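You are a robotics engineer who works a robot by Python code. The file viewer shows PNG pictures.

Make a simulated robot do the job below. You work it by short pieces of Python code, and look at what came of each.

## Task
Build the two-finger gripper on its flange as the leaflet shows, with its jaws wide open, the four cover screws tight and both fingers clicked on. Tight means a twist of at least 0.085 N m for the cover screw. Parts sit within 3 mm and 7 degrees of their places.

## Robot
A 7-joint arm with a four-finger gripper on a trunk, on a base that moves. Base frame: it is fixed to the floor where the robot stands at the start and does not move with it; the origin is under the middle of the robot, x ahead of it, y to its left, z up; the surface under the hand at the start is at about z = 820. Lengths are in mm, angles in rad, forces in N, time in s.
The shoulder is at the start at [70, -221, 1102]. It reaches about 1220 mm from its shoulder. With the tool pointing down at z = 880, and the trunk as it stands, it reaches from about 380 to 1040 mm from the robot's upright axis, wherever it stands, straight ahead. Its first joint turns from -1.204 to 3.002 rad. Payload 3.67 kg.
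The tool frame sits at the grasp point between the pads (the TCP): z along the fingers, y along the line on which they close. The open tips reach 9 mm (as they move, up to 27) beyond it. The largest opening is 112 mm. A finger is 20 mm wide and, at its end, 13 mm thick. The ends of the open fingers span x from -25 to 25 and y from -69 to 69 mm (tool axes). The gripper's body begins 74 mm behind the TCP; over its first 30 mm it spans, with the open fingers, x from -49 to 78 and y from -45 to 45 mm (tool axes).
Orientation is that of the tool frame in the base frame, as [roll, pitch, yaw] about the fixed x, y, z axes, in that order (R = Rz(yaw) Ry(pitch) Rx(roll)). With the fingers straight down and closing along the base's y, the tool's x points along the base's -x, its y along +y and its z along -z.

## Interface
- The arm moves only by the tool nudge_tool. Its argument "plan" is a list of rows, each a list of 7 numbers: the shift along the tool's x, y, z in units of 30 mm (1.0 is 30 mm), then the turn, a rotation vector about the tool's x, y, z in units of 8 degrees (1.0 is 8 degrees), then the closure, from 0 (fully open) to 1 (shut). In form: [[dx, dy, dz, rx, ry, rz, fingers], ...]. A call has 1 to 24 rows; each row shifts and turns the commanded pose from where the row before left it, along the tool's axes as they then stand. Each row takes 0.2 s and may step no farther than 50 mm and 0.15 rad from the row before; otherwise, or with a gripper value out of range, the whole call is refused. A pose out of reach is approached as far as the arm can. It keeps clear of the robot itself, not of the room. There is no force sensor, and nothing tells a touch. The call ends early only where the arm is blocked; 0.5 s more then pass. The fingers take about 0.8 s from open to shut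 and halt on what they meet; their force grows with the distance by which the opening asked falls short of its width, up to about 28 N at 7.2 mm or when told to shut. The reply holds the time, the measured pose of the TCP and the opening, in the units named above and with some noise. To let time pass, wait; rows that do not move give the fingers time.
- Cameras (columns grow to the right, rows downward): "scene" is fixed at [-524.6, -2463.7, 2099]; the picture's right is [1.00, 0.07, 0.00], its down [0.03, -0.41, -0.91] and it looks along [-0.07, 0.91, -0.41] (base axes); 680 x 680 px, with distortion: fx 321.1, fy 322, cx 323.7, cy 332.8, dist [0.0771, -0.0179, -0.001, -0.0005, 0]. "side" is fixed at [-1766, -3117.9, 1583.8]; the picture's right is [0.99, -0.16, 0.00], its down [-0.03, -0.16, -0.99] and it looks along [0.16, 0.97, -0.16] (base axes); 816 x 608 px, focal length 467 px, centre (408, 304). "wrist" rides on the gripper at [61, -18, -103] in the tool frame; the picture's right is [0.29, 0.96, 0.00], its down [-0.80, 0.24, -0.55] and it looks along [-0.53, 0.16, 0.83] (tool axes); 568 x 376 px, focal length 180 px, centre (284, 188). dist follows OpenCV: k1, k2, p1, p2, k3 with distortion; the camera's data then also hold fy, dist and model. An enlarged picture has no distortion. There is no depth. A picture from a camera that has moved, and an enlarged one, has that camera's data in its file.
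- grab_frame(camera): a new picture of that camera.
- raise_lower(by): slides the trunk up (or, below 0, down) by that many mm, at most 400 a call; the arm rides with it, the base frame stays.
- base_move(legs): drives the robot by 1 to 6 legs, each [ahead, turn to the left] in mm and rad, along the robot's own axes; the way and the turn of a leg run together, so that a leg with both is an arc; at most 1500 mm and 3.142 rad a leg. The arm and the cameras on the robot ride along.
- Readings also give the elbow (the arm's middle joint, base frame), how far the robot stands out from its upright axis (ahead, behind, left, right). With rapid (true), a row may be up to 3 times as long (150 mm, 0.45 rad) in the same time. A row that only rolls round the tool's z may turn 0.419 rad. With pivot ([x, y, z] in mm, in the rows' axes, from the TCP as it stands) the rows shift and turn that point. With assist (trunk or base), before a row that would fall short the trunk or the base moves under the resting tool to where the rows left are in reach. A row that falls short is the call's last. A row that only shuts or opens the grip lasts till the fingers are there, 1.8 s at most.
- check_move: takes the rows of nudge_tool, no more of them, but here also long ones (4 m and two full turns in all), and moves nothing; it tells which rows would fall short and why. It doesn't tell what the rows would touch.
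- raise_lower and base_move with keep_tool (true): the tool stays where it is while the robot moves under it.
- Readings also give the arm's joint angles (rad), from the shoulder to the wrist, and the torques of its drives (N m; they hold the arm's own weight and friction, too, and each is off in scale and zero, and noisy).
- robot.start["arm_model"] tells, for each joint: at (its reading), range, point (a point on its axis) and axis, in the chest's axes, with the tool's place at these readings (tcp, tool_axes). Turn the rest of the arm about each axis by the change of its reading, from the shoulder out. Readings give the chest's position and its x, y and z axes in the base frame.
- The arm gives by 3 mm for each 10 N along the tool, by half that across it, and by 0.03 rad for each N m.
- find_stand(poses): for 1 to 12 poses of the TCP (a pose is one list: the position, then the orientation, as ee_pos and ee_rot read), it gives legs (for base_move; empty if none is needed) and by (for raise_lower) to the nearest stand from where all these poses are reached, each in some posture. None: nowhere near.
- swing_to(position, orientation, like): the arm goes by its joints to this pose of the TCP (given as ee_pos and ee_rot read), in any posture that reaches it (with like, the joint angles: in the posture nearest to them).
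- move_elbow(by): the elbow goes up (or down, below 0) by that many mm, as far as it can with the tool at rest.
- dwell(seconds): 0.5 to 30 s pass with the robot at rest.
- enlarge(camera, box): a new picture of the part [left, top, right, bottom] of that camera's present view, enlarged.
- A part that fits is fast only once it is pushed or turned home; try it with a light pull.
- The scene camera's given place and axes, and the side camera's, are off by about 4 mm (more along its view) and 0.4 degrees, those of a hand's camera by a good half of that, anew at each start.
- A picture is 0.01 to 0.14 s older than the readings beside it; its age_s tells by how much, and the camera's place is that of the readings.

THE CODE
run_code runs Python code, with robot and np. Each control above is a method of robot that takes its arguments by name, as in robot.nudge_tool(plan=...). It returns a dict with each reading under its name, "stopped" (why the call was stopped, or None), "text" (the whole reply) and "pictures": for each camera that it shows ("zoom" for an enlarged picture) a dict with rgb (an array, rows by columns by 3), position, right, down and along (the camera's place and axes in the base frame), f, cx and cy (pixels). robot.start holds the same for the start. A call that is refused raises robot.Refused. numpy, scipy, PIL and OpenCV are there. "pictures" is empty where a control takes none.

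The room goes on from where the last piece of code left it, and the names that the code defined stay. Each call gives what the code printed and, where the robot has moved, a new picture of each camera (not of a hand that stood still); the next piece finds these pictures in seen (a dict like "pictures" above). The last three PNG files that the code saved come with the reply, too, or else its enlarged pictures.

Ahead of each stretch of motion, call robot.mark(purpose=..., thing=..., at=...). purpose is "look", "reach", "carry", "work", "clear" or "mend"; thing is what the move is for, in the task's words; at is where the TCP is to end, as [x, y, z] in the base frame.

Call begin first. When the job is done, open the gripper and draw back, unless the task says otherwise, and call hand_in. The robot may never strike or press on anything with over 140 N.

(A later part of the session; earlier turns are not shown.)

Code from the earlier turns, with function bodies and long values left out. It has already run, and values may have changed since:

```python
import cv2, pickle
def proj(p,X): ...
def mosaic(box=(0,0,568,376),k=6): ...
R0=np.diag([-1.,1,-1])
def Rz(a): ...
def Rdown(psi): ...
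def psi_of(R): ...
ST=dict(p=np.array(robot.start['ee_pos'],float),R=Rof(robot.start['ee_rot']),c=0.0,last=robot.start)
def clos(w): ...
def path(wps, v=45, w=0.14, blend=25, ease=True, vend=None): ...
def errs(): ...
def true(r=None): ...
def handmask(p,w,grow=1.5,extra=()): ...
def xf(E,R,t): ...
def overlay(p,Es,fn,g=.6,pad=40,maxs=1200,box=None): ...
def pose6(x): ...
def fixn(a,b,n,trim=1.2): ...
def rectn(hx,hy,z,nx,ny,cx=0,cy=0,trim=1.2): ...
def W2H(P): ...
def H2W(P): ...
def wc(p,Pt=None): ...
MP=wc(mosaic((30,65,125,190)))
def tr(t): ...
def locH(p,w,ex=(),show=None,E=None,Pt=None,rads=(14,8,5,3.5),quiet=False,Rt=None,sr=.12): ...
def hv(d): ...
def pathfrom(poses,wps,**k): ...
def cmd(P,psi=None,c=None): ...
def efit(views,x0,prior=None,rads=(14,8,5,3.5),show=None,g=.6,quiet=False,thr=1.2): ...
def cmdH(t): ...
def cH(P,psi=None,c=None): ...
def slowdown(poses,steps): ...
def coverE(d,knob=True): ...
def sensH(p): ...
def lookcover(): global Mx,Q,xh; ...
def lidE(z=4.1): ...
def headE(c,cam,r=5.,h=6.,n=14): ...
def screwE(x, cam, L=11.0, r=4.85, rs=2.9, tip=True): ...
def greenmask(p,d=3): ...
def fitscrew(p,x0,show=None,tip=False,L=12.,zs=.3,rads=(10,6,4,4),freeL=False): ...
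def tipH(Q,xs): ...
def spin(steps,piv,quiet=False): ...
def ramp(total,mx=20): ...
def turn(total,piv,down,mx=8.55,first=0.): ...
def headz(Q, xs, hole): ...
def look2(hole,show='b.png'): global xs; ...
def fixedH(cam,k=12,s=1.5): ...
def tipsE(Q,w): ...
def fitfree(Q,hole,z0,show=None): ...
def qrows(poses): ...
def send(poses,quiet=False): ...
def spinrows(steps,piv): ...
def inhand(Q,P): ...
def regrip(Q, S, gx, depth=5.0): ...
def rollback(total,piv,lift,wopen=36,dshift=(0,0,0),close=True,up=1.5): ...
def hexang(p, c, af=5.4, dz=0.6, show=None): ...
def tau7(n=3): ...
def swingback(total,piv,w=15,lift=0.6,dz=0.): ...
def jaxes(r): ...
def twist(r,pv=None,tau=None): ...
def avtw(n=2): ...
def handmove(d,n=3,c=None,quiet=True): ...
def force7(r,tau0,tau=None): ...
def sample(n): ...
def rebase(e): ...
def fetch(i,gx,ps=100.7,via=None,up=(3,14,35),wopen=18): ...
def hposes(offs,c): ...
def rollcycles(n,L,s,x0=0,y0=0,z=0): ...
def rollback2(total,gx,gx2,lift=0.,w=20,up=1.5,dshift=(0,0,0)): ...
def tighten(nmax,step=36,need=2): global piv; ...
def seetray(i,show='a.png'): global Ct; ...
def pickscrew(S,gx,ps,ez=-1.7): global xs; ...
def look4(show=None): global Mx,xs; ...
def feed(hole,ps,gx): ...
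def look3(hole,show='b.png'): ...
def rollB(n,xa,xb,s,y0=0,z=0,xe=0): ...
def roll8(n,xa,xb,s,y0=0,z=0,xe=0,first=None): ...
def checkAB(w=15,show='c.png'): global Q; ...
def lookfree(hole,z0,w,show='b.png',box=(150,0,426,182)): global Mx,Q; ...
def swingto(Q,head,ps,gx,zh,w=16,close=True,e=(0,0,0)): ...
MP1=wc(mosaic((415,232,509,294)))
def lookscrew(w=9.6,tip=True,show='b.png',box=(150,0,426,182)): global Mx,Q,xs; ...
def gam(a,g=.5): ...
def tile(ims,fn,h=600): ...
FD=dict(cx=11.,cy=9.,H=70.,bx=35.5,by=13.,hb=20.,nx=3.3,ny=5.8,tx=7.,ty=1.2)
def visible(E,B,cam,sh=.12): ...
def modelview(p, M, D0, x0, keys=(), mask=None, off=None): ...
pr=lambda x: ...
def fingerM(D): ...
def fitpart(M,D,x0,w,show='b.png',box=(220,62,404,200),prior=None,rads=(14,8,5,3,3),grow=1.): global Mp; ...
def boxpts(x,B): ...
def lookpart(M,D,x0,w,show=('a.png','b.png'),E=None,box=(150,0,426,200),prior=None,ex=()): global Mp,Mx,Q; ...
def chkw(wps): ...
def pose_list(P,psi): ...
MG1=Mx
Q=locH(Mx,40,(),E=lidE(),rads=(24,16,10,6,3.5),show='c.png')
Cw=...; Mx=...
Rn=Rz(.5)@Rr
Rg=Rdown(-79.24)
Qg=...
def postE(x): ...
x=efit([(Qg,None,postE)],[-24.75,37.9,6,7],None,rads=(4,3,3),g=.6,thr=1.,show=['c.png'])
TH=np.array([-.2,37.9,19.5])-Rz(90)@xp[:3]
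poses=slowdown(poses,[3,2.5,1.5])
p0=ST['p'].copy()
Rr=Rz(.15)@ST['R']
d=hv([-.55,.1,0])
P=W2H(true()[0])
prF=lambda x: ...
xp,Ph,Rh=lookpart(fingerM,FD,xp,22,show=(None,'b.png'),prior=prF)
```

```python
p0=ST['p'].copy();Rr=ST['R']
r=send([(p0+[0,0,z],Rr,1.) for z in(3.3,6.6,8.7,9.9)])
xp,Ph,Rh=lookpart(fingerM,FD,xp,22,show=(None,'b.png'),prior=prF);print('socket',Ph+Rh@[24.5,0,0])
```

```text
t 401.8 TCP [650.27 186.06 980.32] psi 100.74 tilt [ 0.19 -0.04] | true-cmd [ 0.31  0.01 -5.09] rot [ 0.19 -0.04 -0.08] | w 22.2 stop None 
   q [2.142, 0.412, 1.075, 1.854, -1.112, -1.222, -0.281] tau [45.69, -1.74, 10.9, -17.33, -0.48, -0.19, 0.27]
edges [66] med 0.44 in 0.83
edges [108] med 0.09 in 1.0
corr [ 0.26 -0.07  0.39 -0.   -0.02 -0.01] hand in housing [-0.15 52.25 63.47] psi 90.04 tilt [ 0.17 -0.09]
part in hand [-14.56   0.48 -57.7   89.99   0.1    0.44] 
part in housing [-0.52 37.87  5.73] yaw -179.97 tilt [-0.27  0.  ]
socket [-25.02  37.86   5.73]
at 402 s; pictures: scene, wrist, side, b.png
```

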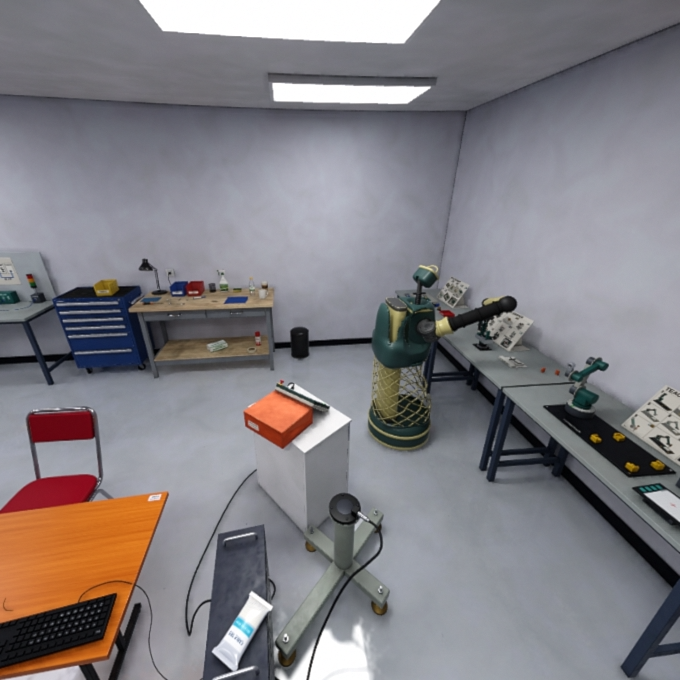

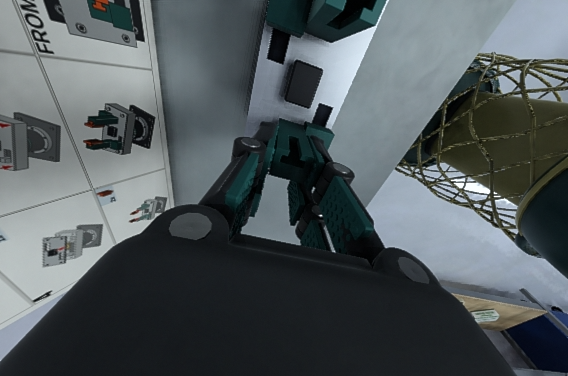

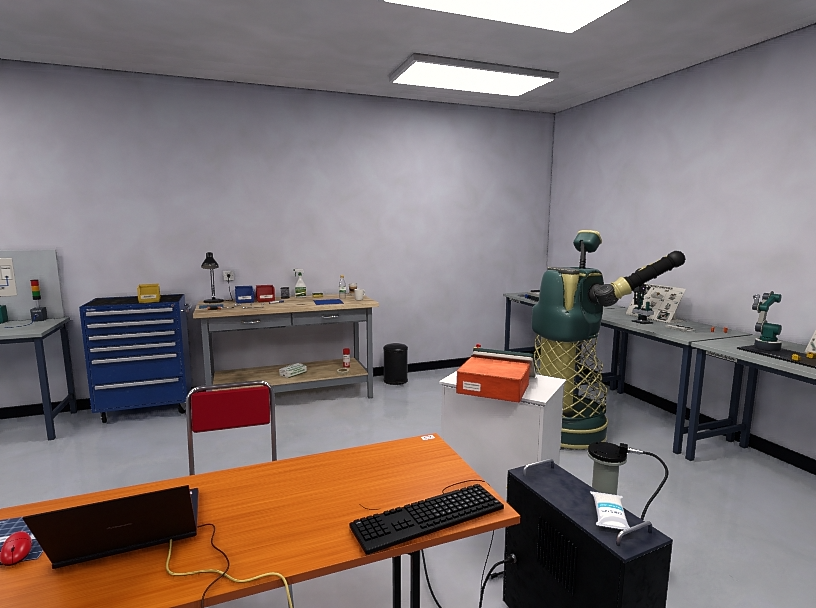

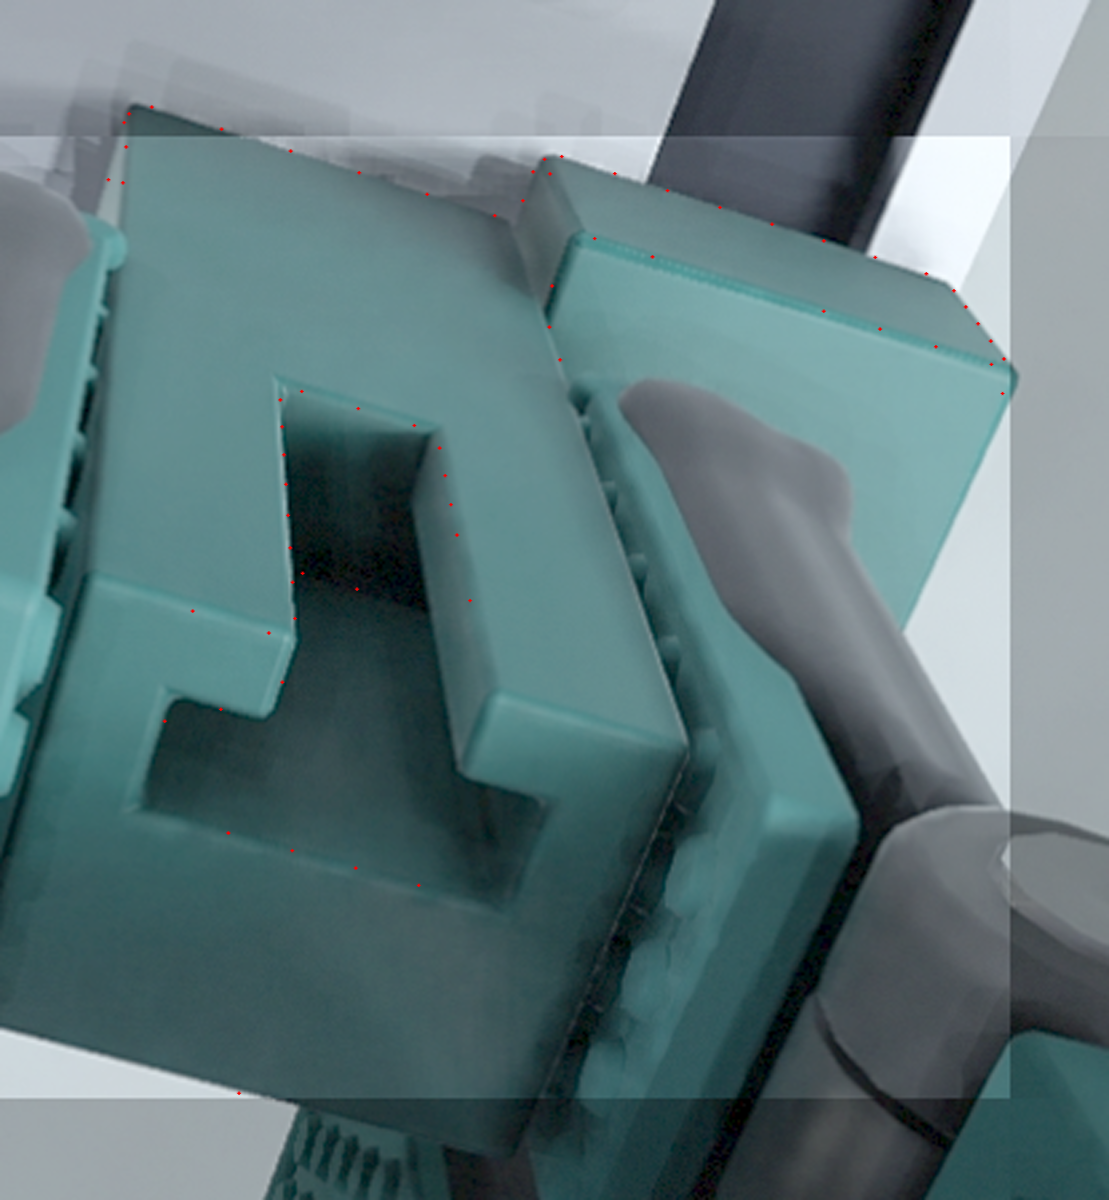

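```python
MLa=mosaic((76,98,170,160));MLb=mosaic((100,180,194,242))
robot.mark(purpose='clear',thing='finger',at=list(true()[0]+[0,0,55]))
p0=ST['p'].copy();Rr=ST['R']
poses=[(p0-[0,0,2.2],Rr,1.),(p0-[0,0,3.8],Rr,1.),(p0-[0,0,3.8],Rr,clos(36))]+[(p0+[0,0,z],Rr,clos(40)) for z in(2,18,40,56)]
r=send(poses)
Mx=mosaic((150,0,426,200));MG3=Mx
Q=locH(Mx,40,boxpts(np.array([-15,.3,-118,90,0,0]),fingerM(FD)[1]),E=lidE(),rads=(20,14,8,5,3.5));QG3=Q
G=[]
for x in(np.array([-.3,-38.5,5.4,0,0,-1.9]),np.array([-.5,38,5.4,180,0,1.9])):
    x=efit([modelview(Q,fingerM,FD,x,mask=handmask(Mx,40,1.))],x,lambda x:np.r_[x[4:6]/1.5,(x[2]-5.3)/.3],rads=(18,12,8,5,3,3),g=.5,thr=1.);print('finger in housing',x);G.append(x)
overlay(Q,[modelview(Q,fingerM,FD,x)[2](x) for x in G],'a.png',g=.5)
tile([gam(MLa['rgb'],.7),gam(MLb['rgb'],.7)],'b.png',560)
print(MP['rgb'].shape,MP['position'],MP1['position'])
def cropw(p,P,h=130):
    u=proj(p,np.array(P,float)).astype(int);return gam(p['rgb'][max(0,u[1]-h):u[1]+h,max(0,u[0]-h):u[0]+h],.6),u
A=[cropw(p,P) for p in(MP,MP1) for P in((942,-250,840),(1023,-277,840))];print([a[1] for a in A])
tile([a[0] for a in A],'c.png',480)
```

```text
t 403.9 TCP [ 651.15  185.46 1038.08] psi 100.69 tilt [0.28 0.05] | true-cmd [ 1.2  -0.59 -3.43] rot [ 0.28  0.05 -0.13] | w 39.8 stop None 
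   q [2.19, 0.422, 1.119, 1.824, -1.051, -1.295, -0.311] tau [40.78, -3.4, 9.28, -15.16, -0.16, 0.0, 0.24]
edges [140] med 0.26 in 0.99
corr [ 0.25  0.1   0.42  0.02 -0.03  0.01] hand in housing [  0.59  51.7  121.27] psi 90.01 tilt [ 0.3  -0.03]
edges [122] med 0.48 in 0.87
finger in housing [  0.17 -38.95   5.31   0.14   0.34  -2.06]
edges [148] med 0.73 in 0.75
finger in housing [  0.08  37.45   5.34 179.75  -0.32   0.27]
(750, 570, 3) [ 900.24  -63.92 1020.52] [ 696.75  121.44 1054.52]
[array([257, 161]), array([327, 620]), array([143, 186]), array([376, 207])]
at 404 s; pictures: scene, wrist, side, a.png, b.png, c.png
```

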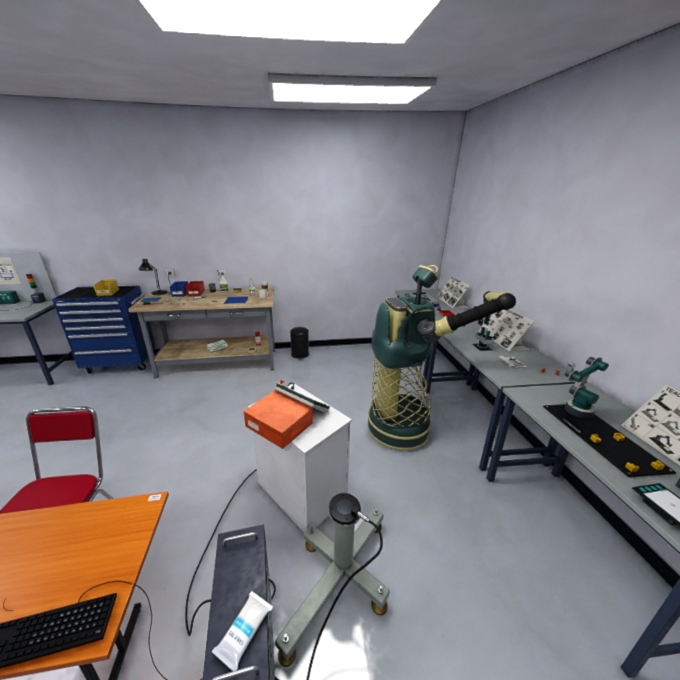

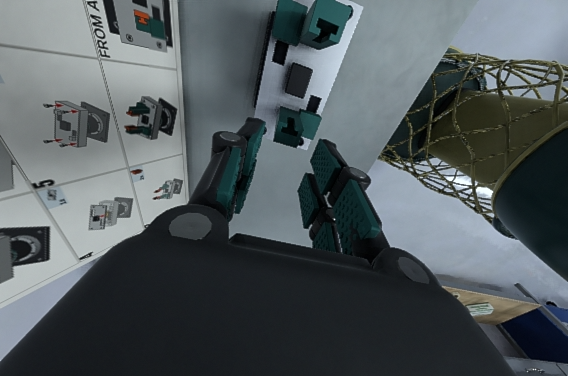

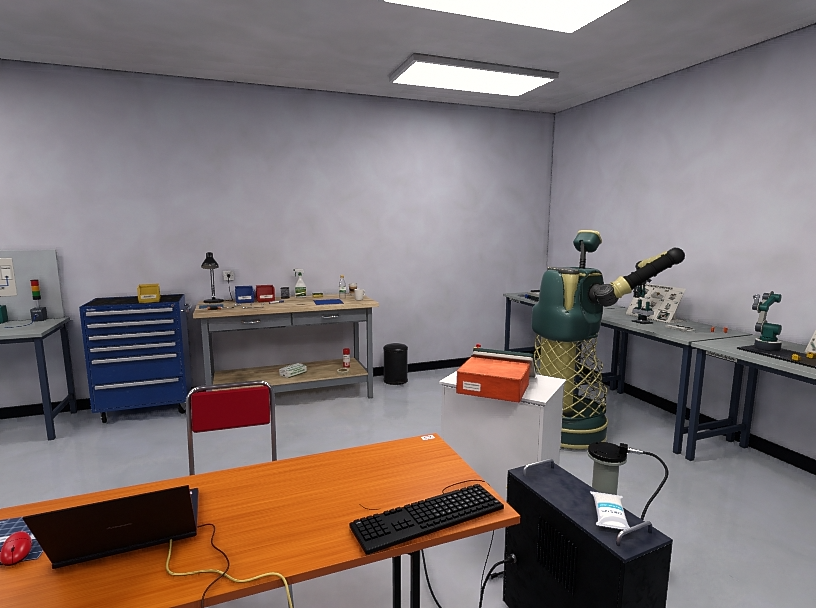

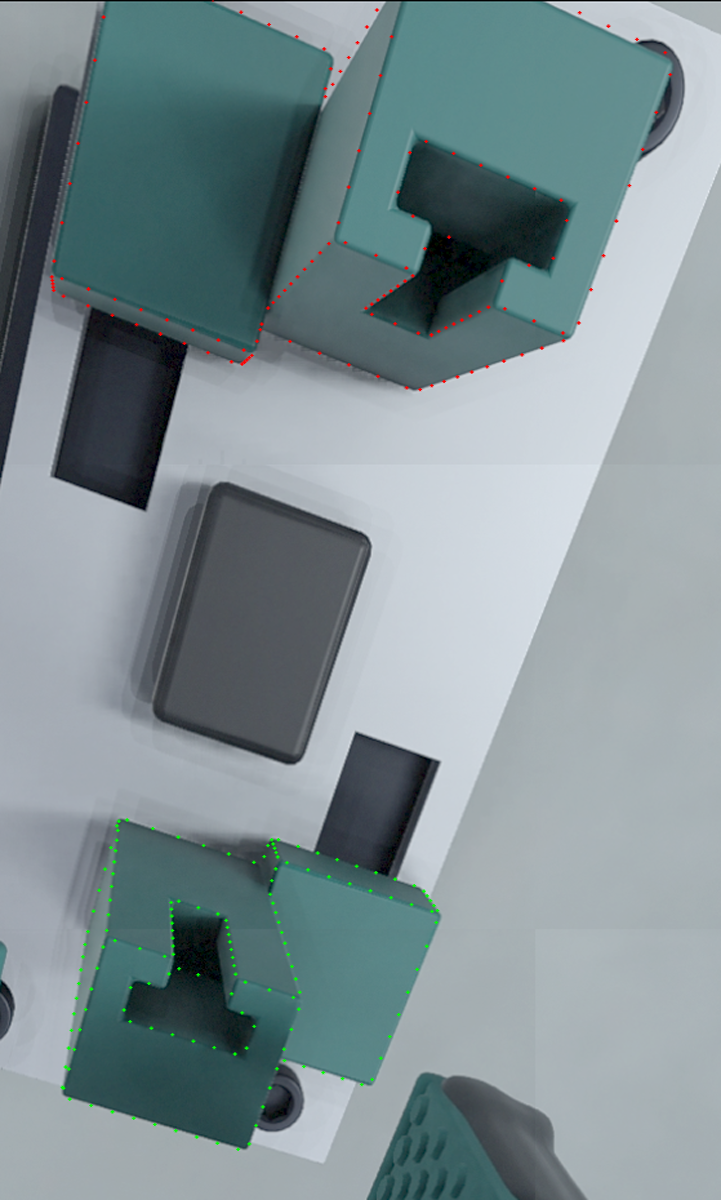

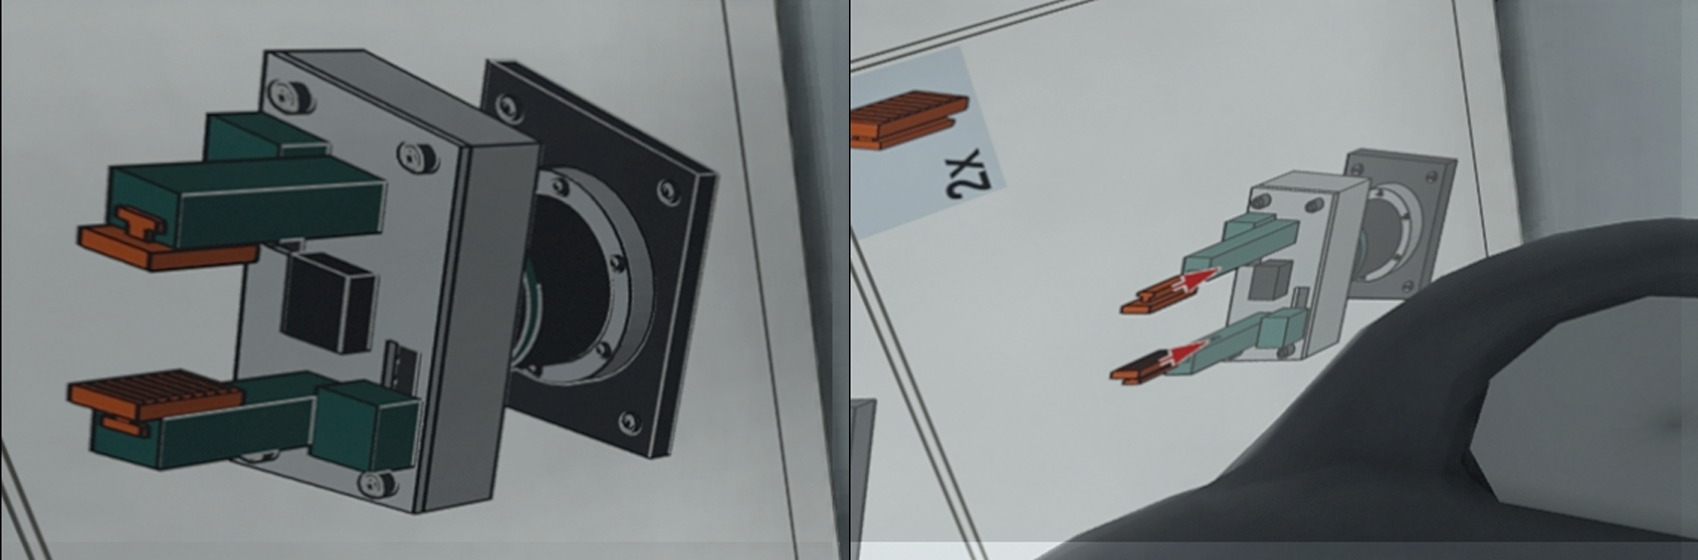

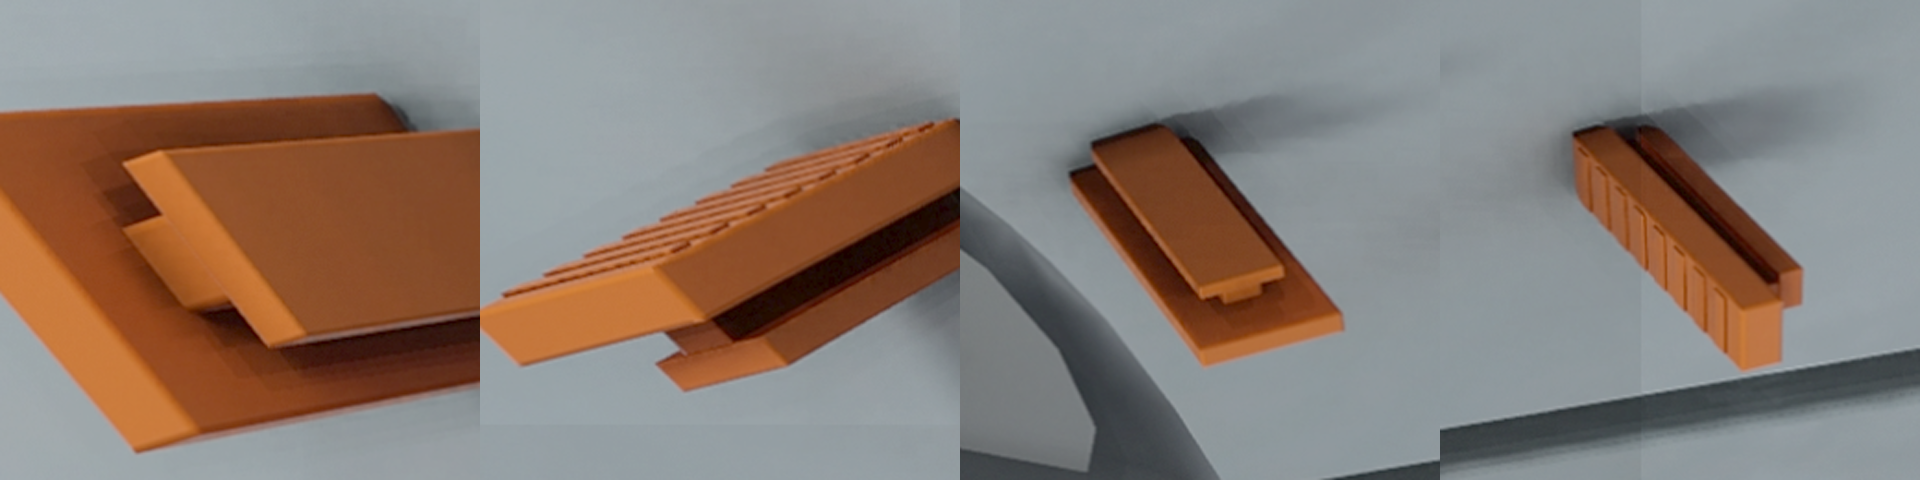

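```python
from scipy.optimize import minimize
PD=dict(px=11.,p0=9.3,p1=15.3,Hp=38.,nx=2.9,t1=5.3,t0=1.9,tx=6.4,Hr=32.)
def padM(D):
    px,p0,p1,Hp,nx,t1,t0,tx,Hr=[D[k] for k in('px','p0','p1','Hp','nx','t1','t0','tx','Hr')]
    E=[]
    def box(hx,ya,yb,H,n1,n2,n3):
        for z in(0,H):
            E.extend([fixn((-hx,ya,z),(hx,ya,z),n1,1.),fixn((-hx,yb,z),(hx,yb,z),n1,1.),fixn((-hx,ya,z),(-hx,yb,z),n2,1.2),fixn((hx,ya,z),(hx,yb,z),n2,1.2)])
        for x in(-hx,hx):
            for y in(ya,yb):E.append(fixn((x,y,0),(x,y,H),n3,2.))
    box(px,p0,p1,Hp,9,3,10);box(tx,t0,t1,Hr,6,2,9)
    for s in(1,-1):E.append(fixn((s*nx,t1,Hr),(s*nx,p0,Hr),2,1.2))
    B=[((-px,p0,0),(px,p1,Hp)),((-tx,t0,0),(tx,t1,Hr)),((-nx,t1-.5,0),(nx,p0+.5,Hr))]
    return np.vstack(E),np.array(B,float)
def omask(p):
    im=p['rgb'].astype(np.float32);return (im[...,0]-im[...,2])>0.3*im[...,0]+2
def sil(p,x,B):
    R_,t=pose6(x);m=np.zeros(p['rgb'].shape[:2],np.uint8)
    for lo,hi in B:
        P=np.array([R_@np.array([a,b,c])+t for a in(lo[0],hi[0]) for b in(lo[1],hi[1]) for c in(lo[2],hi[2])])
        cv2.fillConvexPoly(m,cv2.convexHull((proj(p,P)*8).astype(np.int32)),1,8,3)
    return m>0
OM=[omask(MP),omask(MP1)];B=padM(PD)[1];PP=[]
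for c in((942,-250),(1023,-277)):
    res=[]
    for yaw in range(0,360,30):
        def cost(v):
            x=np.r_[v[:2]-(Rz(v[2])@[0,10,0])[:2],818.8,v[2],0,0];s=0
            for p,m in zip((MP,MP1),OM):
                k=sil(p,x,B);s+=((k&~m).sum()-(k&m).sum())/ (2e4 if p is MP else 6e3)
            return s
        o=minimize(cost,[c[0],c[1],yaw],method='Nelder-Mead',options=dict(initial_simplex=np.array([c[0],c[1],yaw])+np.array([[0,0,0],[4,0,0],[0,4,0],[0,0,12]]),maxfev=90));res.append((o.fun,o.x))
    res.sort(key=lambda a:a[0]);print([(round(a,2),b.round(1)) for a,b in res[:5]])
    v=res[0][1];PP.append(np.r_[v[:2]-(Rz(v[2])@[0,10,0])[:2],818.8,v[2],0,0])
overlay(MP,[modelview(MP,padM,PD,x)[2](x) for x in PP],'a.png',g=.6,maxs=900)
overlay(MP1,[modelview(MP1,padM,PD,x)[2](x) for x in PP],'b.png',g=.6)
```

```text
[(np.float64(-3.71), array([ 943.5, -250.5,  199.7])), (np.float64(-3.68), array([ 943.3, -250.9,  200.5])), (np.float64(-3.68), array([ 943.7, -250.6,  193.1])), (np.float64(-3.67), array([ 943.6, -250.3,  191.8])), (np.float64(-3.64), array([ 942.9, -251.5,  214.9]))]
[(np.float64(-2.1), array([1026.3, -279. ,  111. ])), (np.float64(-2.1), array([1026.3, -279.1,  111.7])), (np.float64(-2.09), array([1026.9, -279.7,  111.7])), (np.float64(-2.09), array([1025.9, -278.3,  107.7])), (np.float64(-2.09), array([1025.9, -278.4,  110.8]))]
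at 404 s; pictures: a.png, b.png
```

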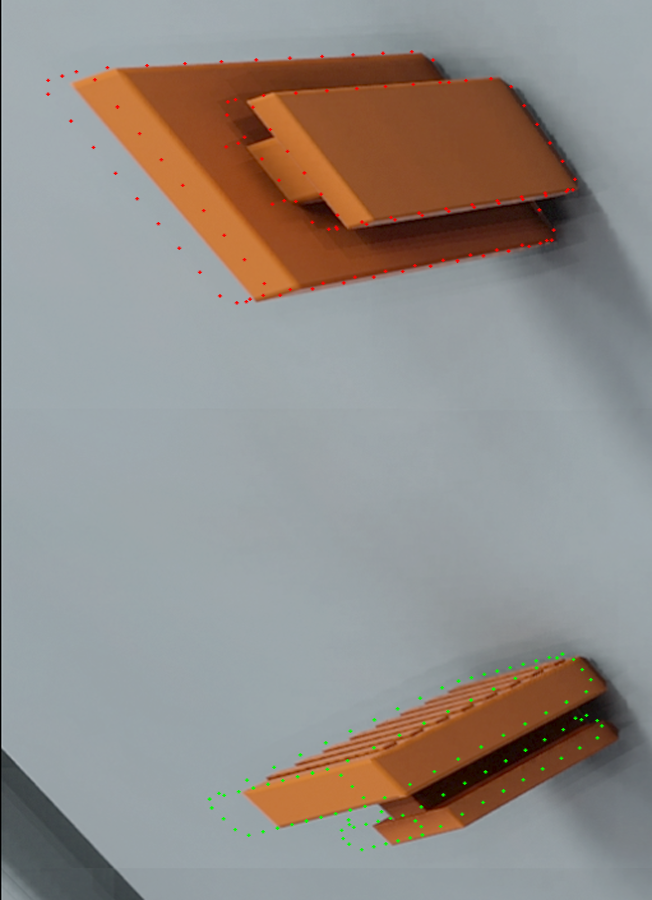

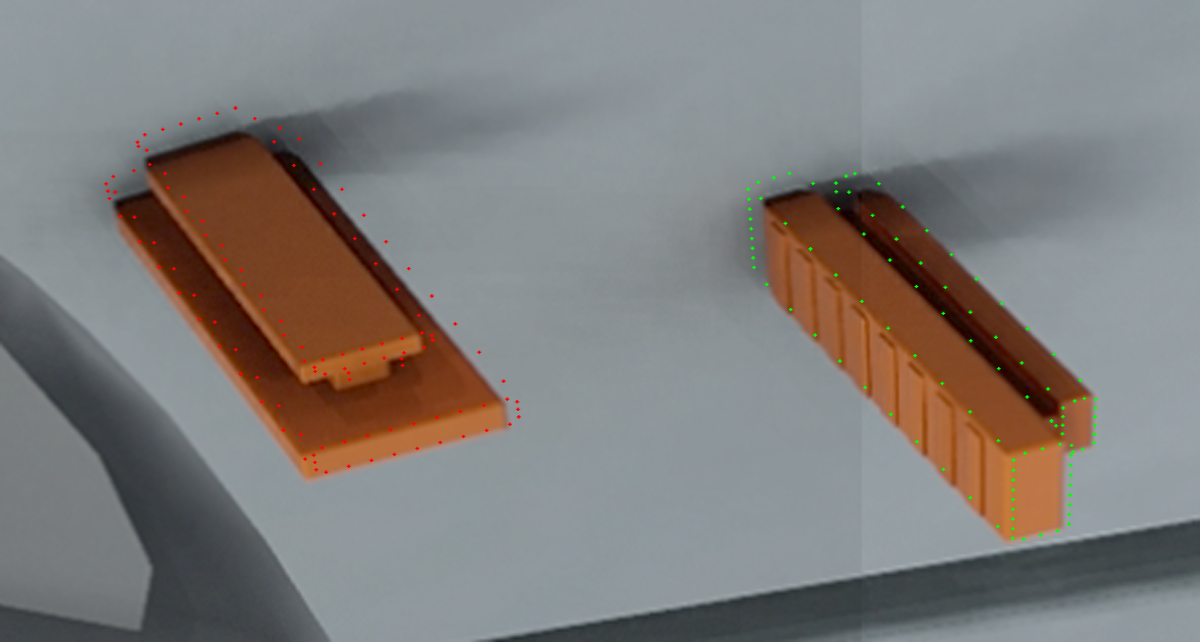

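```python
PD.update(Hp=36.,Hr=30.)
keys=('Hp','Hr','px','p1','t1','t0','tx','nx')
def mv2(p,x0,i0,off):
    E,B=padM(PD);R_,t=pose6(x0);ok=visible(E,B,R_.T@(p['position']-t))
    def f(x):
        D=dict(PD);D.update({k:x[6+i] for i,k in enumerate(keys)})
        R_,t=pose6(np.r_[x[i0:i0+2],818.8,x[i0+2],0,0]);return xf(padM(D)[0][ok],R_,t+x[off:off+3])
    return (p,None,f)
n0=6+len(keys)
xx=np.r_[PP[0][[0,1,3]],PP[1][[0,1,3]],[PD[k] for k in keys],np.zeros(6)];xd=xx[6:n0].copy()
for it in range(2):
    X=[np.r_[xx[i:i+2],818.8,xx[i+2],0,0] for i in(0,3)]
    V=[mv2(p,X[j],3*j,n0+3*i) for i,p in enumerate((MP,MP1)) for j in(0,1)]
    xx=efit(V,xx,lambda x:np.r_[x[n0:]/.7,(x[8:n0]-xd[2:])/.3],rads=(14,10,6,4,3) if it==0 else(5,3,3),g=.6,thr=1.5,show=['a.png','b.png',None,None] if it else None)
    print(xx)
PD.update({k:float(v) for k,v in zip(keys,xx[6:n0])});print(PD)
PP=[np.r_[xx[i:i+2],818.8,xx[i+2],0,0] for i in(0,3)]
overlay(MP1,[modelview(MP1,padM,PD,x)[2](x) for x in PP],'c.png',g=.6)
```

```text
edges [113, 100, 114, 99] med 0.39 in 0.84
[ 940.17 -242.69  200.38 1036.01 -275.14  110.92   35.37   29.46   11.05   15.42    5.08    1.5     6.62    2.97    0.1     1.21   -0.79   -0.1    -1.21
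    1.73]
edges [109, 100, 113, 99] med 0.4 in 0.87
[ 940.18 -242.73  200.44 1036.03 -275.16  110.93   35.34   29.42   11.06   15.42    5.08    1.49    6.62    2.97    0.1     1.2    -0.79   -0.1    -1.2
    1.73]
{'px': 11.058731703950954, 'p0': 9.3, 'p1': 15.42142922907709, 'Hp': 35.33502477558516, 'nx': 2.969028431106475, 't1': 5.08231753024821, 't0': 1.4940094183674568, 'tx': 6.616991387424593, 'Hr': 29.4241481495217}
at 404 s; pictures: a.png, b.png, c.png
```

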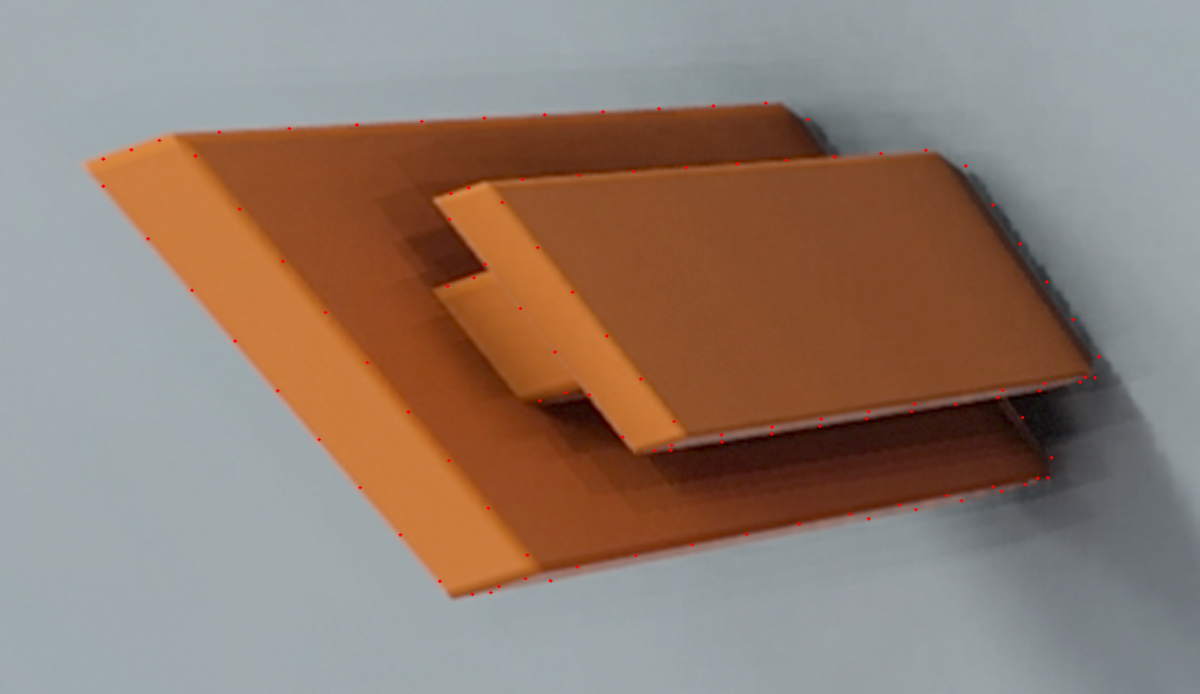

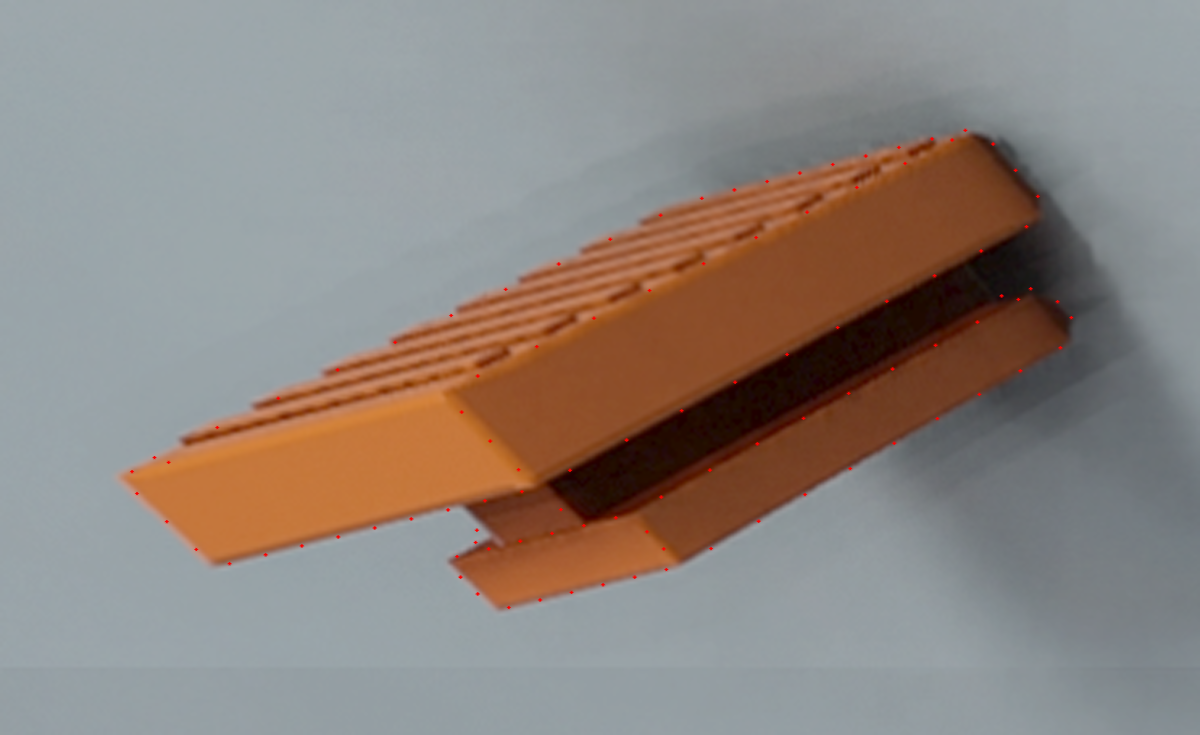

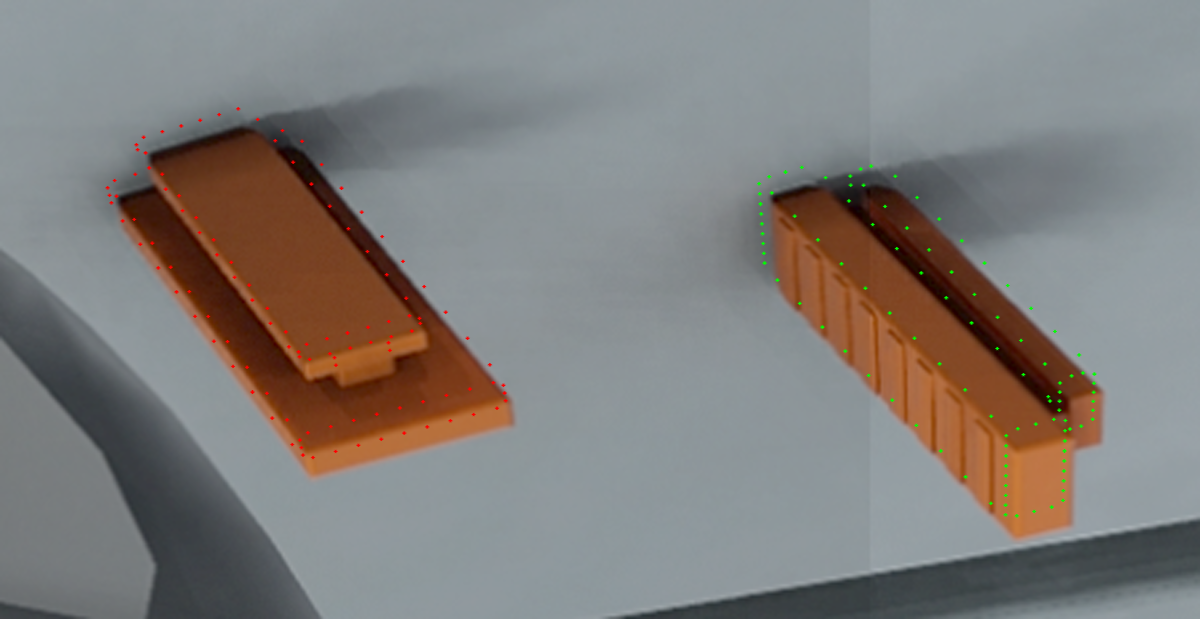

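```python
def padgrip(x):
    ps=(x[3]+90+130)%360-130
    return x[:3]+Rz(ps)@[27.35,-.3,0]+[0,0,PD['Hp']-6+26.8],ps
Ta,pa=padgrip(PP[1]);Tb,pb=padgrip(PP[0]);print(Ta,pa,Tb,pb)
chkw([(np.array([760,30,1038.]),Rdown(130),.6),(Ta+[0,0,60],Rdown(pa),.6),(Ta,Rdown(pa),.6),(Ta+[0,0,120],Rdown(pa),.6),(H2W(np.array([0,-11,140.])),Rdown(100.7),.6),(H2W(np.array([0,-11,100.])),Rdown(100.7),.6)])
chkw([(np.array([760,30,1038.]),Rdown(20),.6),(Tb+[0,0,60],Rdown(pb),.6),(Tb,Rdown(pb),.6),(Tb+[0,0,150],Rdown(pb),.6),(H2W(np.array([0,11,170.])),Rdown(-79.3),.6),(H2W(np.array([0,11,100.])),Rdown(-79.3),.6)])
```

```text
[1010.37 -284.65  874.94] 200.92607859348698 [ 949.45 -268.46  874.94] -69.56118630187063
would fall short: row 2, 3, 4 (row 2: joint 7 at its end (1 is at the shoulder); short by 6.0 mm and 0.017 rad; another posture of the arm reaches the last pose; with assist the robot looks for a place from which the rows are in reach)
---
every row is in reach
---
at 404 s; pictures: scene, wrist, side
```

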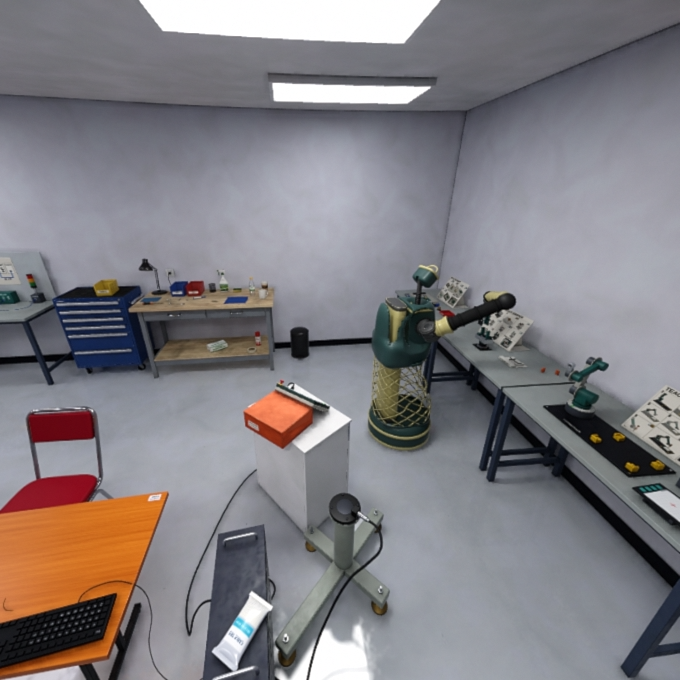

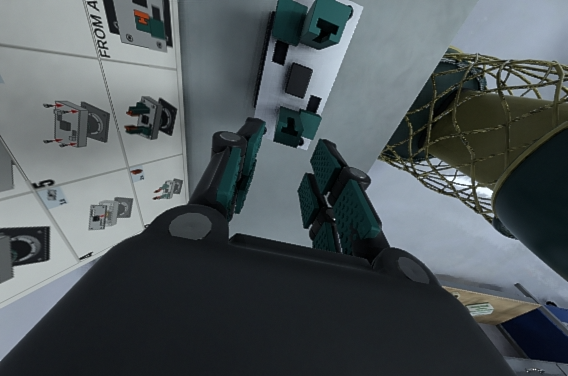

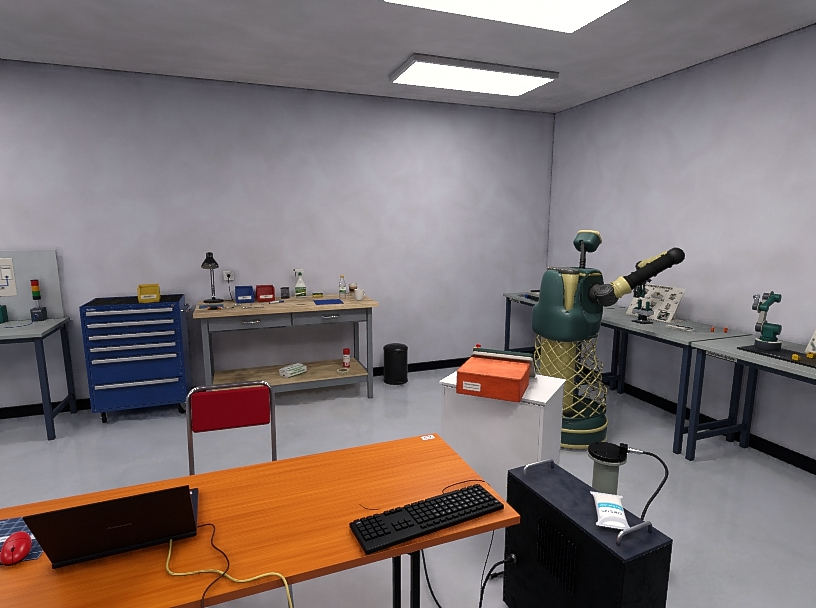

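```python
chkw([(np.array([760,30,1038.]),Rdown(20),.6),(Tb+[0,0,60],Rdown(pb),.6),(Ta+[0,0,50],Rdown(pa-360),.6),(Ta,Rdown(pa-360),.6)])
for ps in(195,198,200.9):
    chkw([(np.array([760,30,1038.]),Rdown(130),.6),(Ta+[-20,20,50],Rdown(185),.6),(Ta+[0,0,18],Rdown(ps),.6),(Ta,Rdown(ps),.6)])
```

```text
every row is in reach
---
every row is in reach
---
every row is in reach
---
would fall short: row 3, 4 (row 3: joint 7 at its end (1 is at the shoulder); short by 4.0 mm and 0.035 rad; another posture of the arm reaches the last pose; with assist the robot looks for a place from which the rows are in reach)
---
at 404 s; pictures: scene, wrist, side
```

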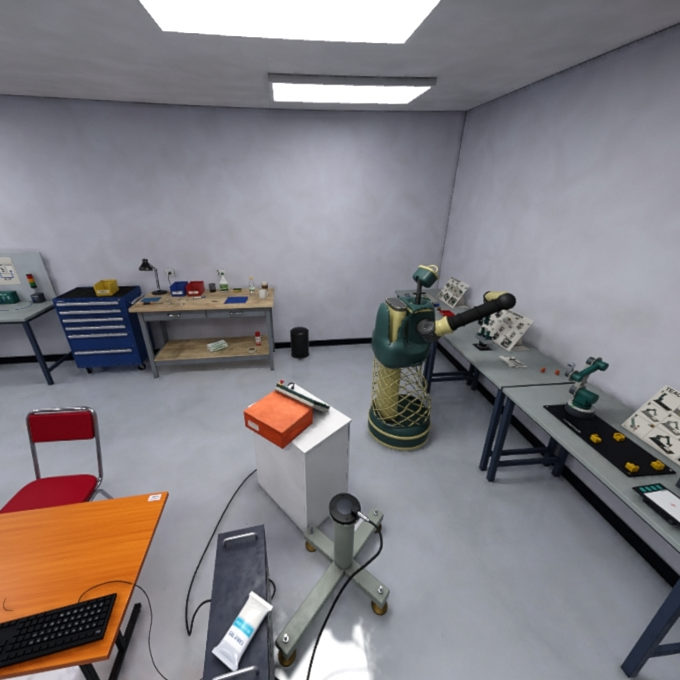

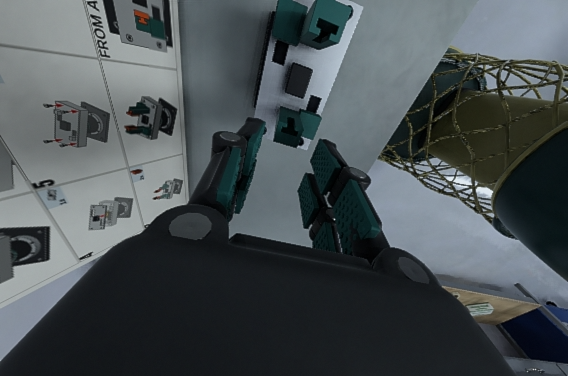

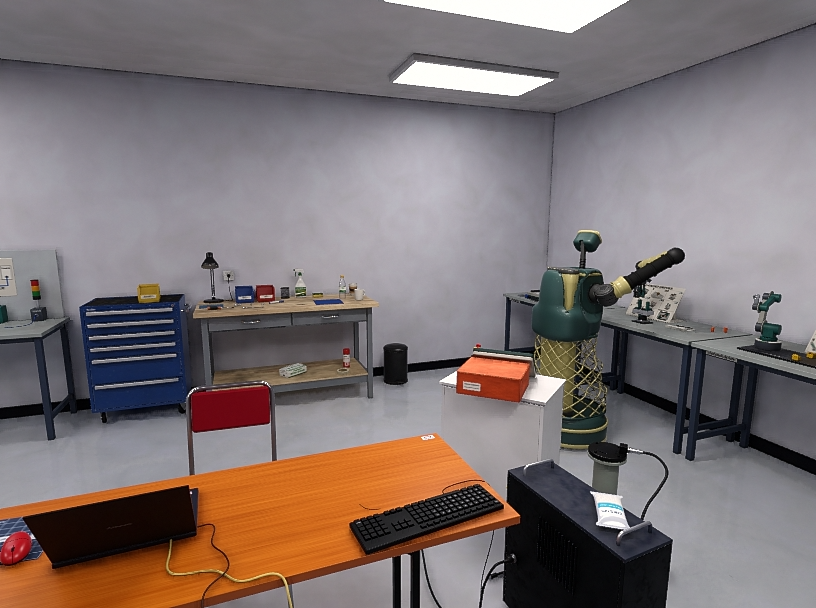

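```python
robot.mark(purpose='reach',thing='pad',at=list(Tb))
poses=path([cmd([750,25,1036],45,clos(40)),cmd(Tb+[-25,35,70],pb+14),cmd(Tb+[0,0,32],pb),cmd(Tb+[0,0,10])],blend=20,w=.147)
poses=slowdown(poses,[5,3,1.5]);print(len(poses))
r=send(poses)
def seepad(x0,show='a.png',keys=()):
    global Mx,Cw
    Mx=mosaic((220,62,404,186));Cw=wc(Mx)
    V=[modelview(Cw,padM,PD,x0,keys,mask=handmask(Mx,40,1.))]
    x=efit(V,np.r_[x0,[PD[k] for k in keys]],lambda x:np.r_[(x[2]-818.8)/.5,x[4:6]/.1,(x[6:]-[PD[k] for k in keys])/.3],rads=(24,16,10,6,4,3),g=.6,thr=1.5,show=[show]);print(x)
    P,Rm=true();h=R0@Rm.T@(x[:3]-P);print('in hand',h,(x[3]-psi_of(Rm)+180)%360-180);return x,h,(x[3]-psi_of(Rm)+180)%360-180
x,h,dy=seepad(PP[0])
```

```text
26
t 410.1 TCP [ 948.63 -269.1   873.57] psi -69.59 tilt [ 0.04 -0.03] | true-cmd [-0.46 -0.76 -3.54] rot [ 0.04 -0.03 -0.01] | w 39.8 stop None 
   q [2.171, 0.716, 0.449, 1.344, -0.901, -1.079, 1.658] tau [43.43, -15.66, 7.05, -17.56, -0.1, 0.03, 0.21]
edges [110] med 0.48 in 0.88
[ 939.77 -239.92  818.68  200.61    0.     -0.06]
in hand [-30.41   1.83 -54.91] -89.79809353556647
at 410 s; pictures: scene, wrist, side, a.png
```

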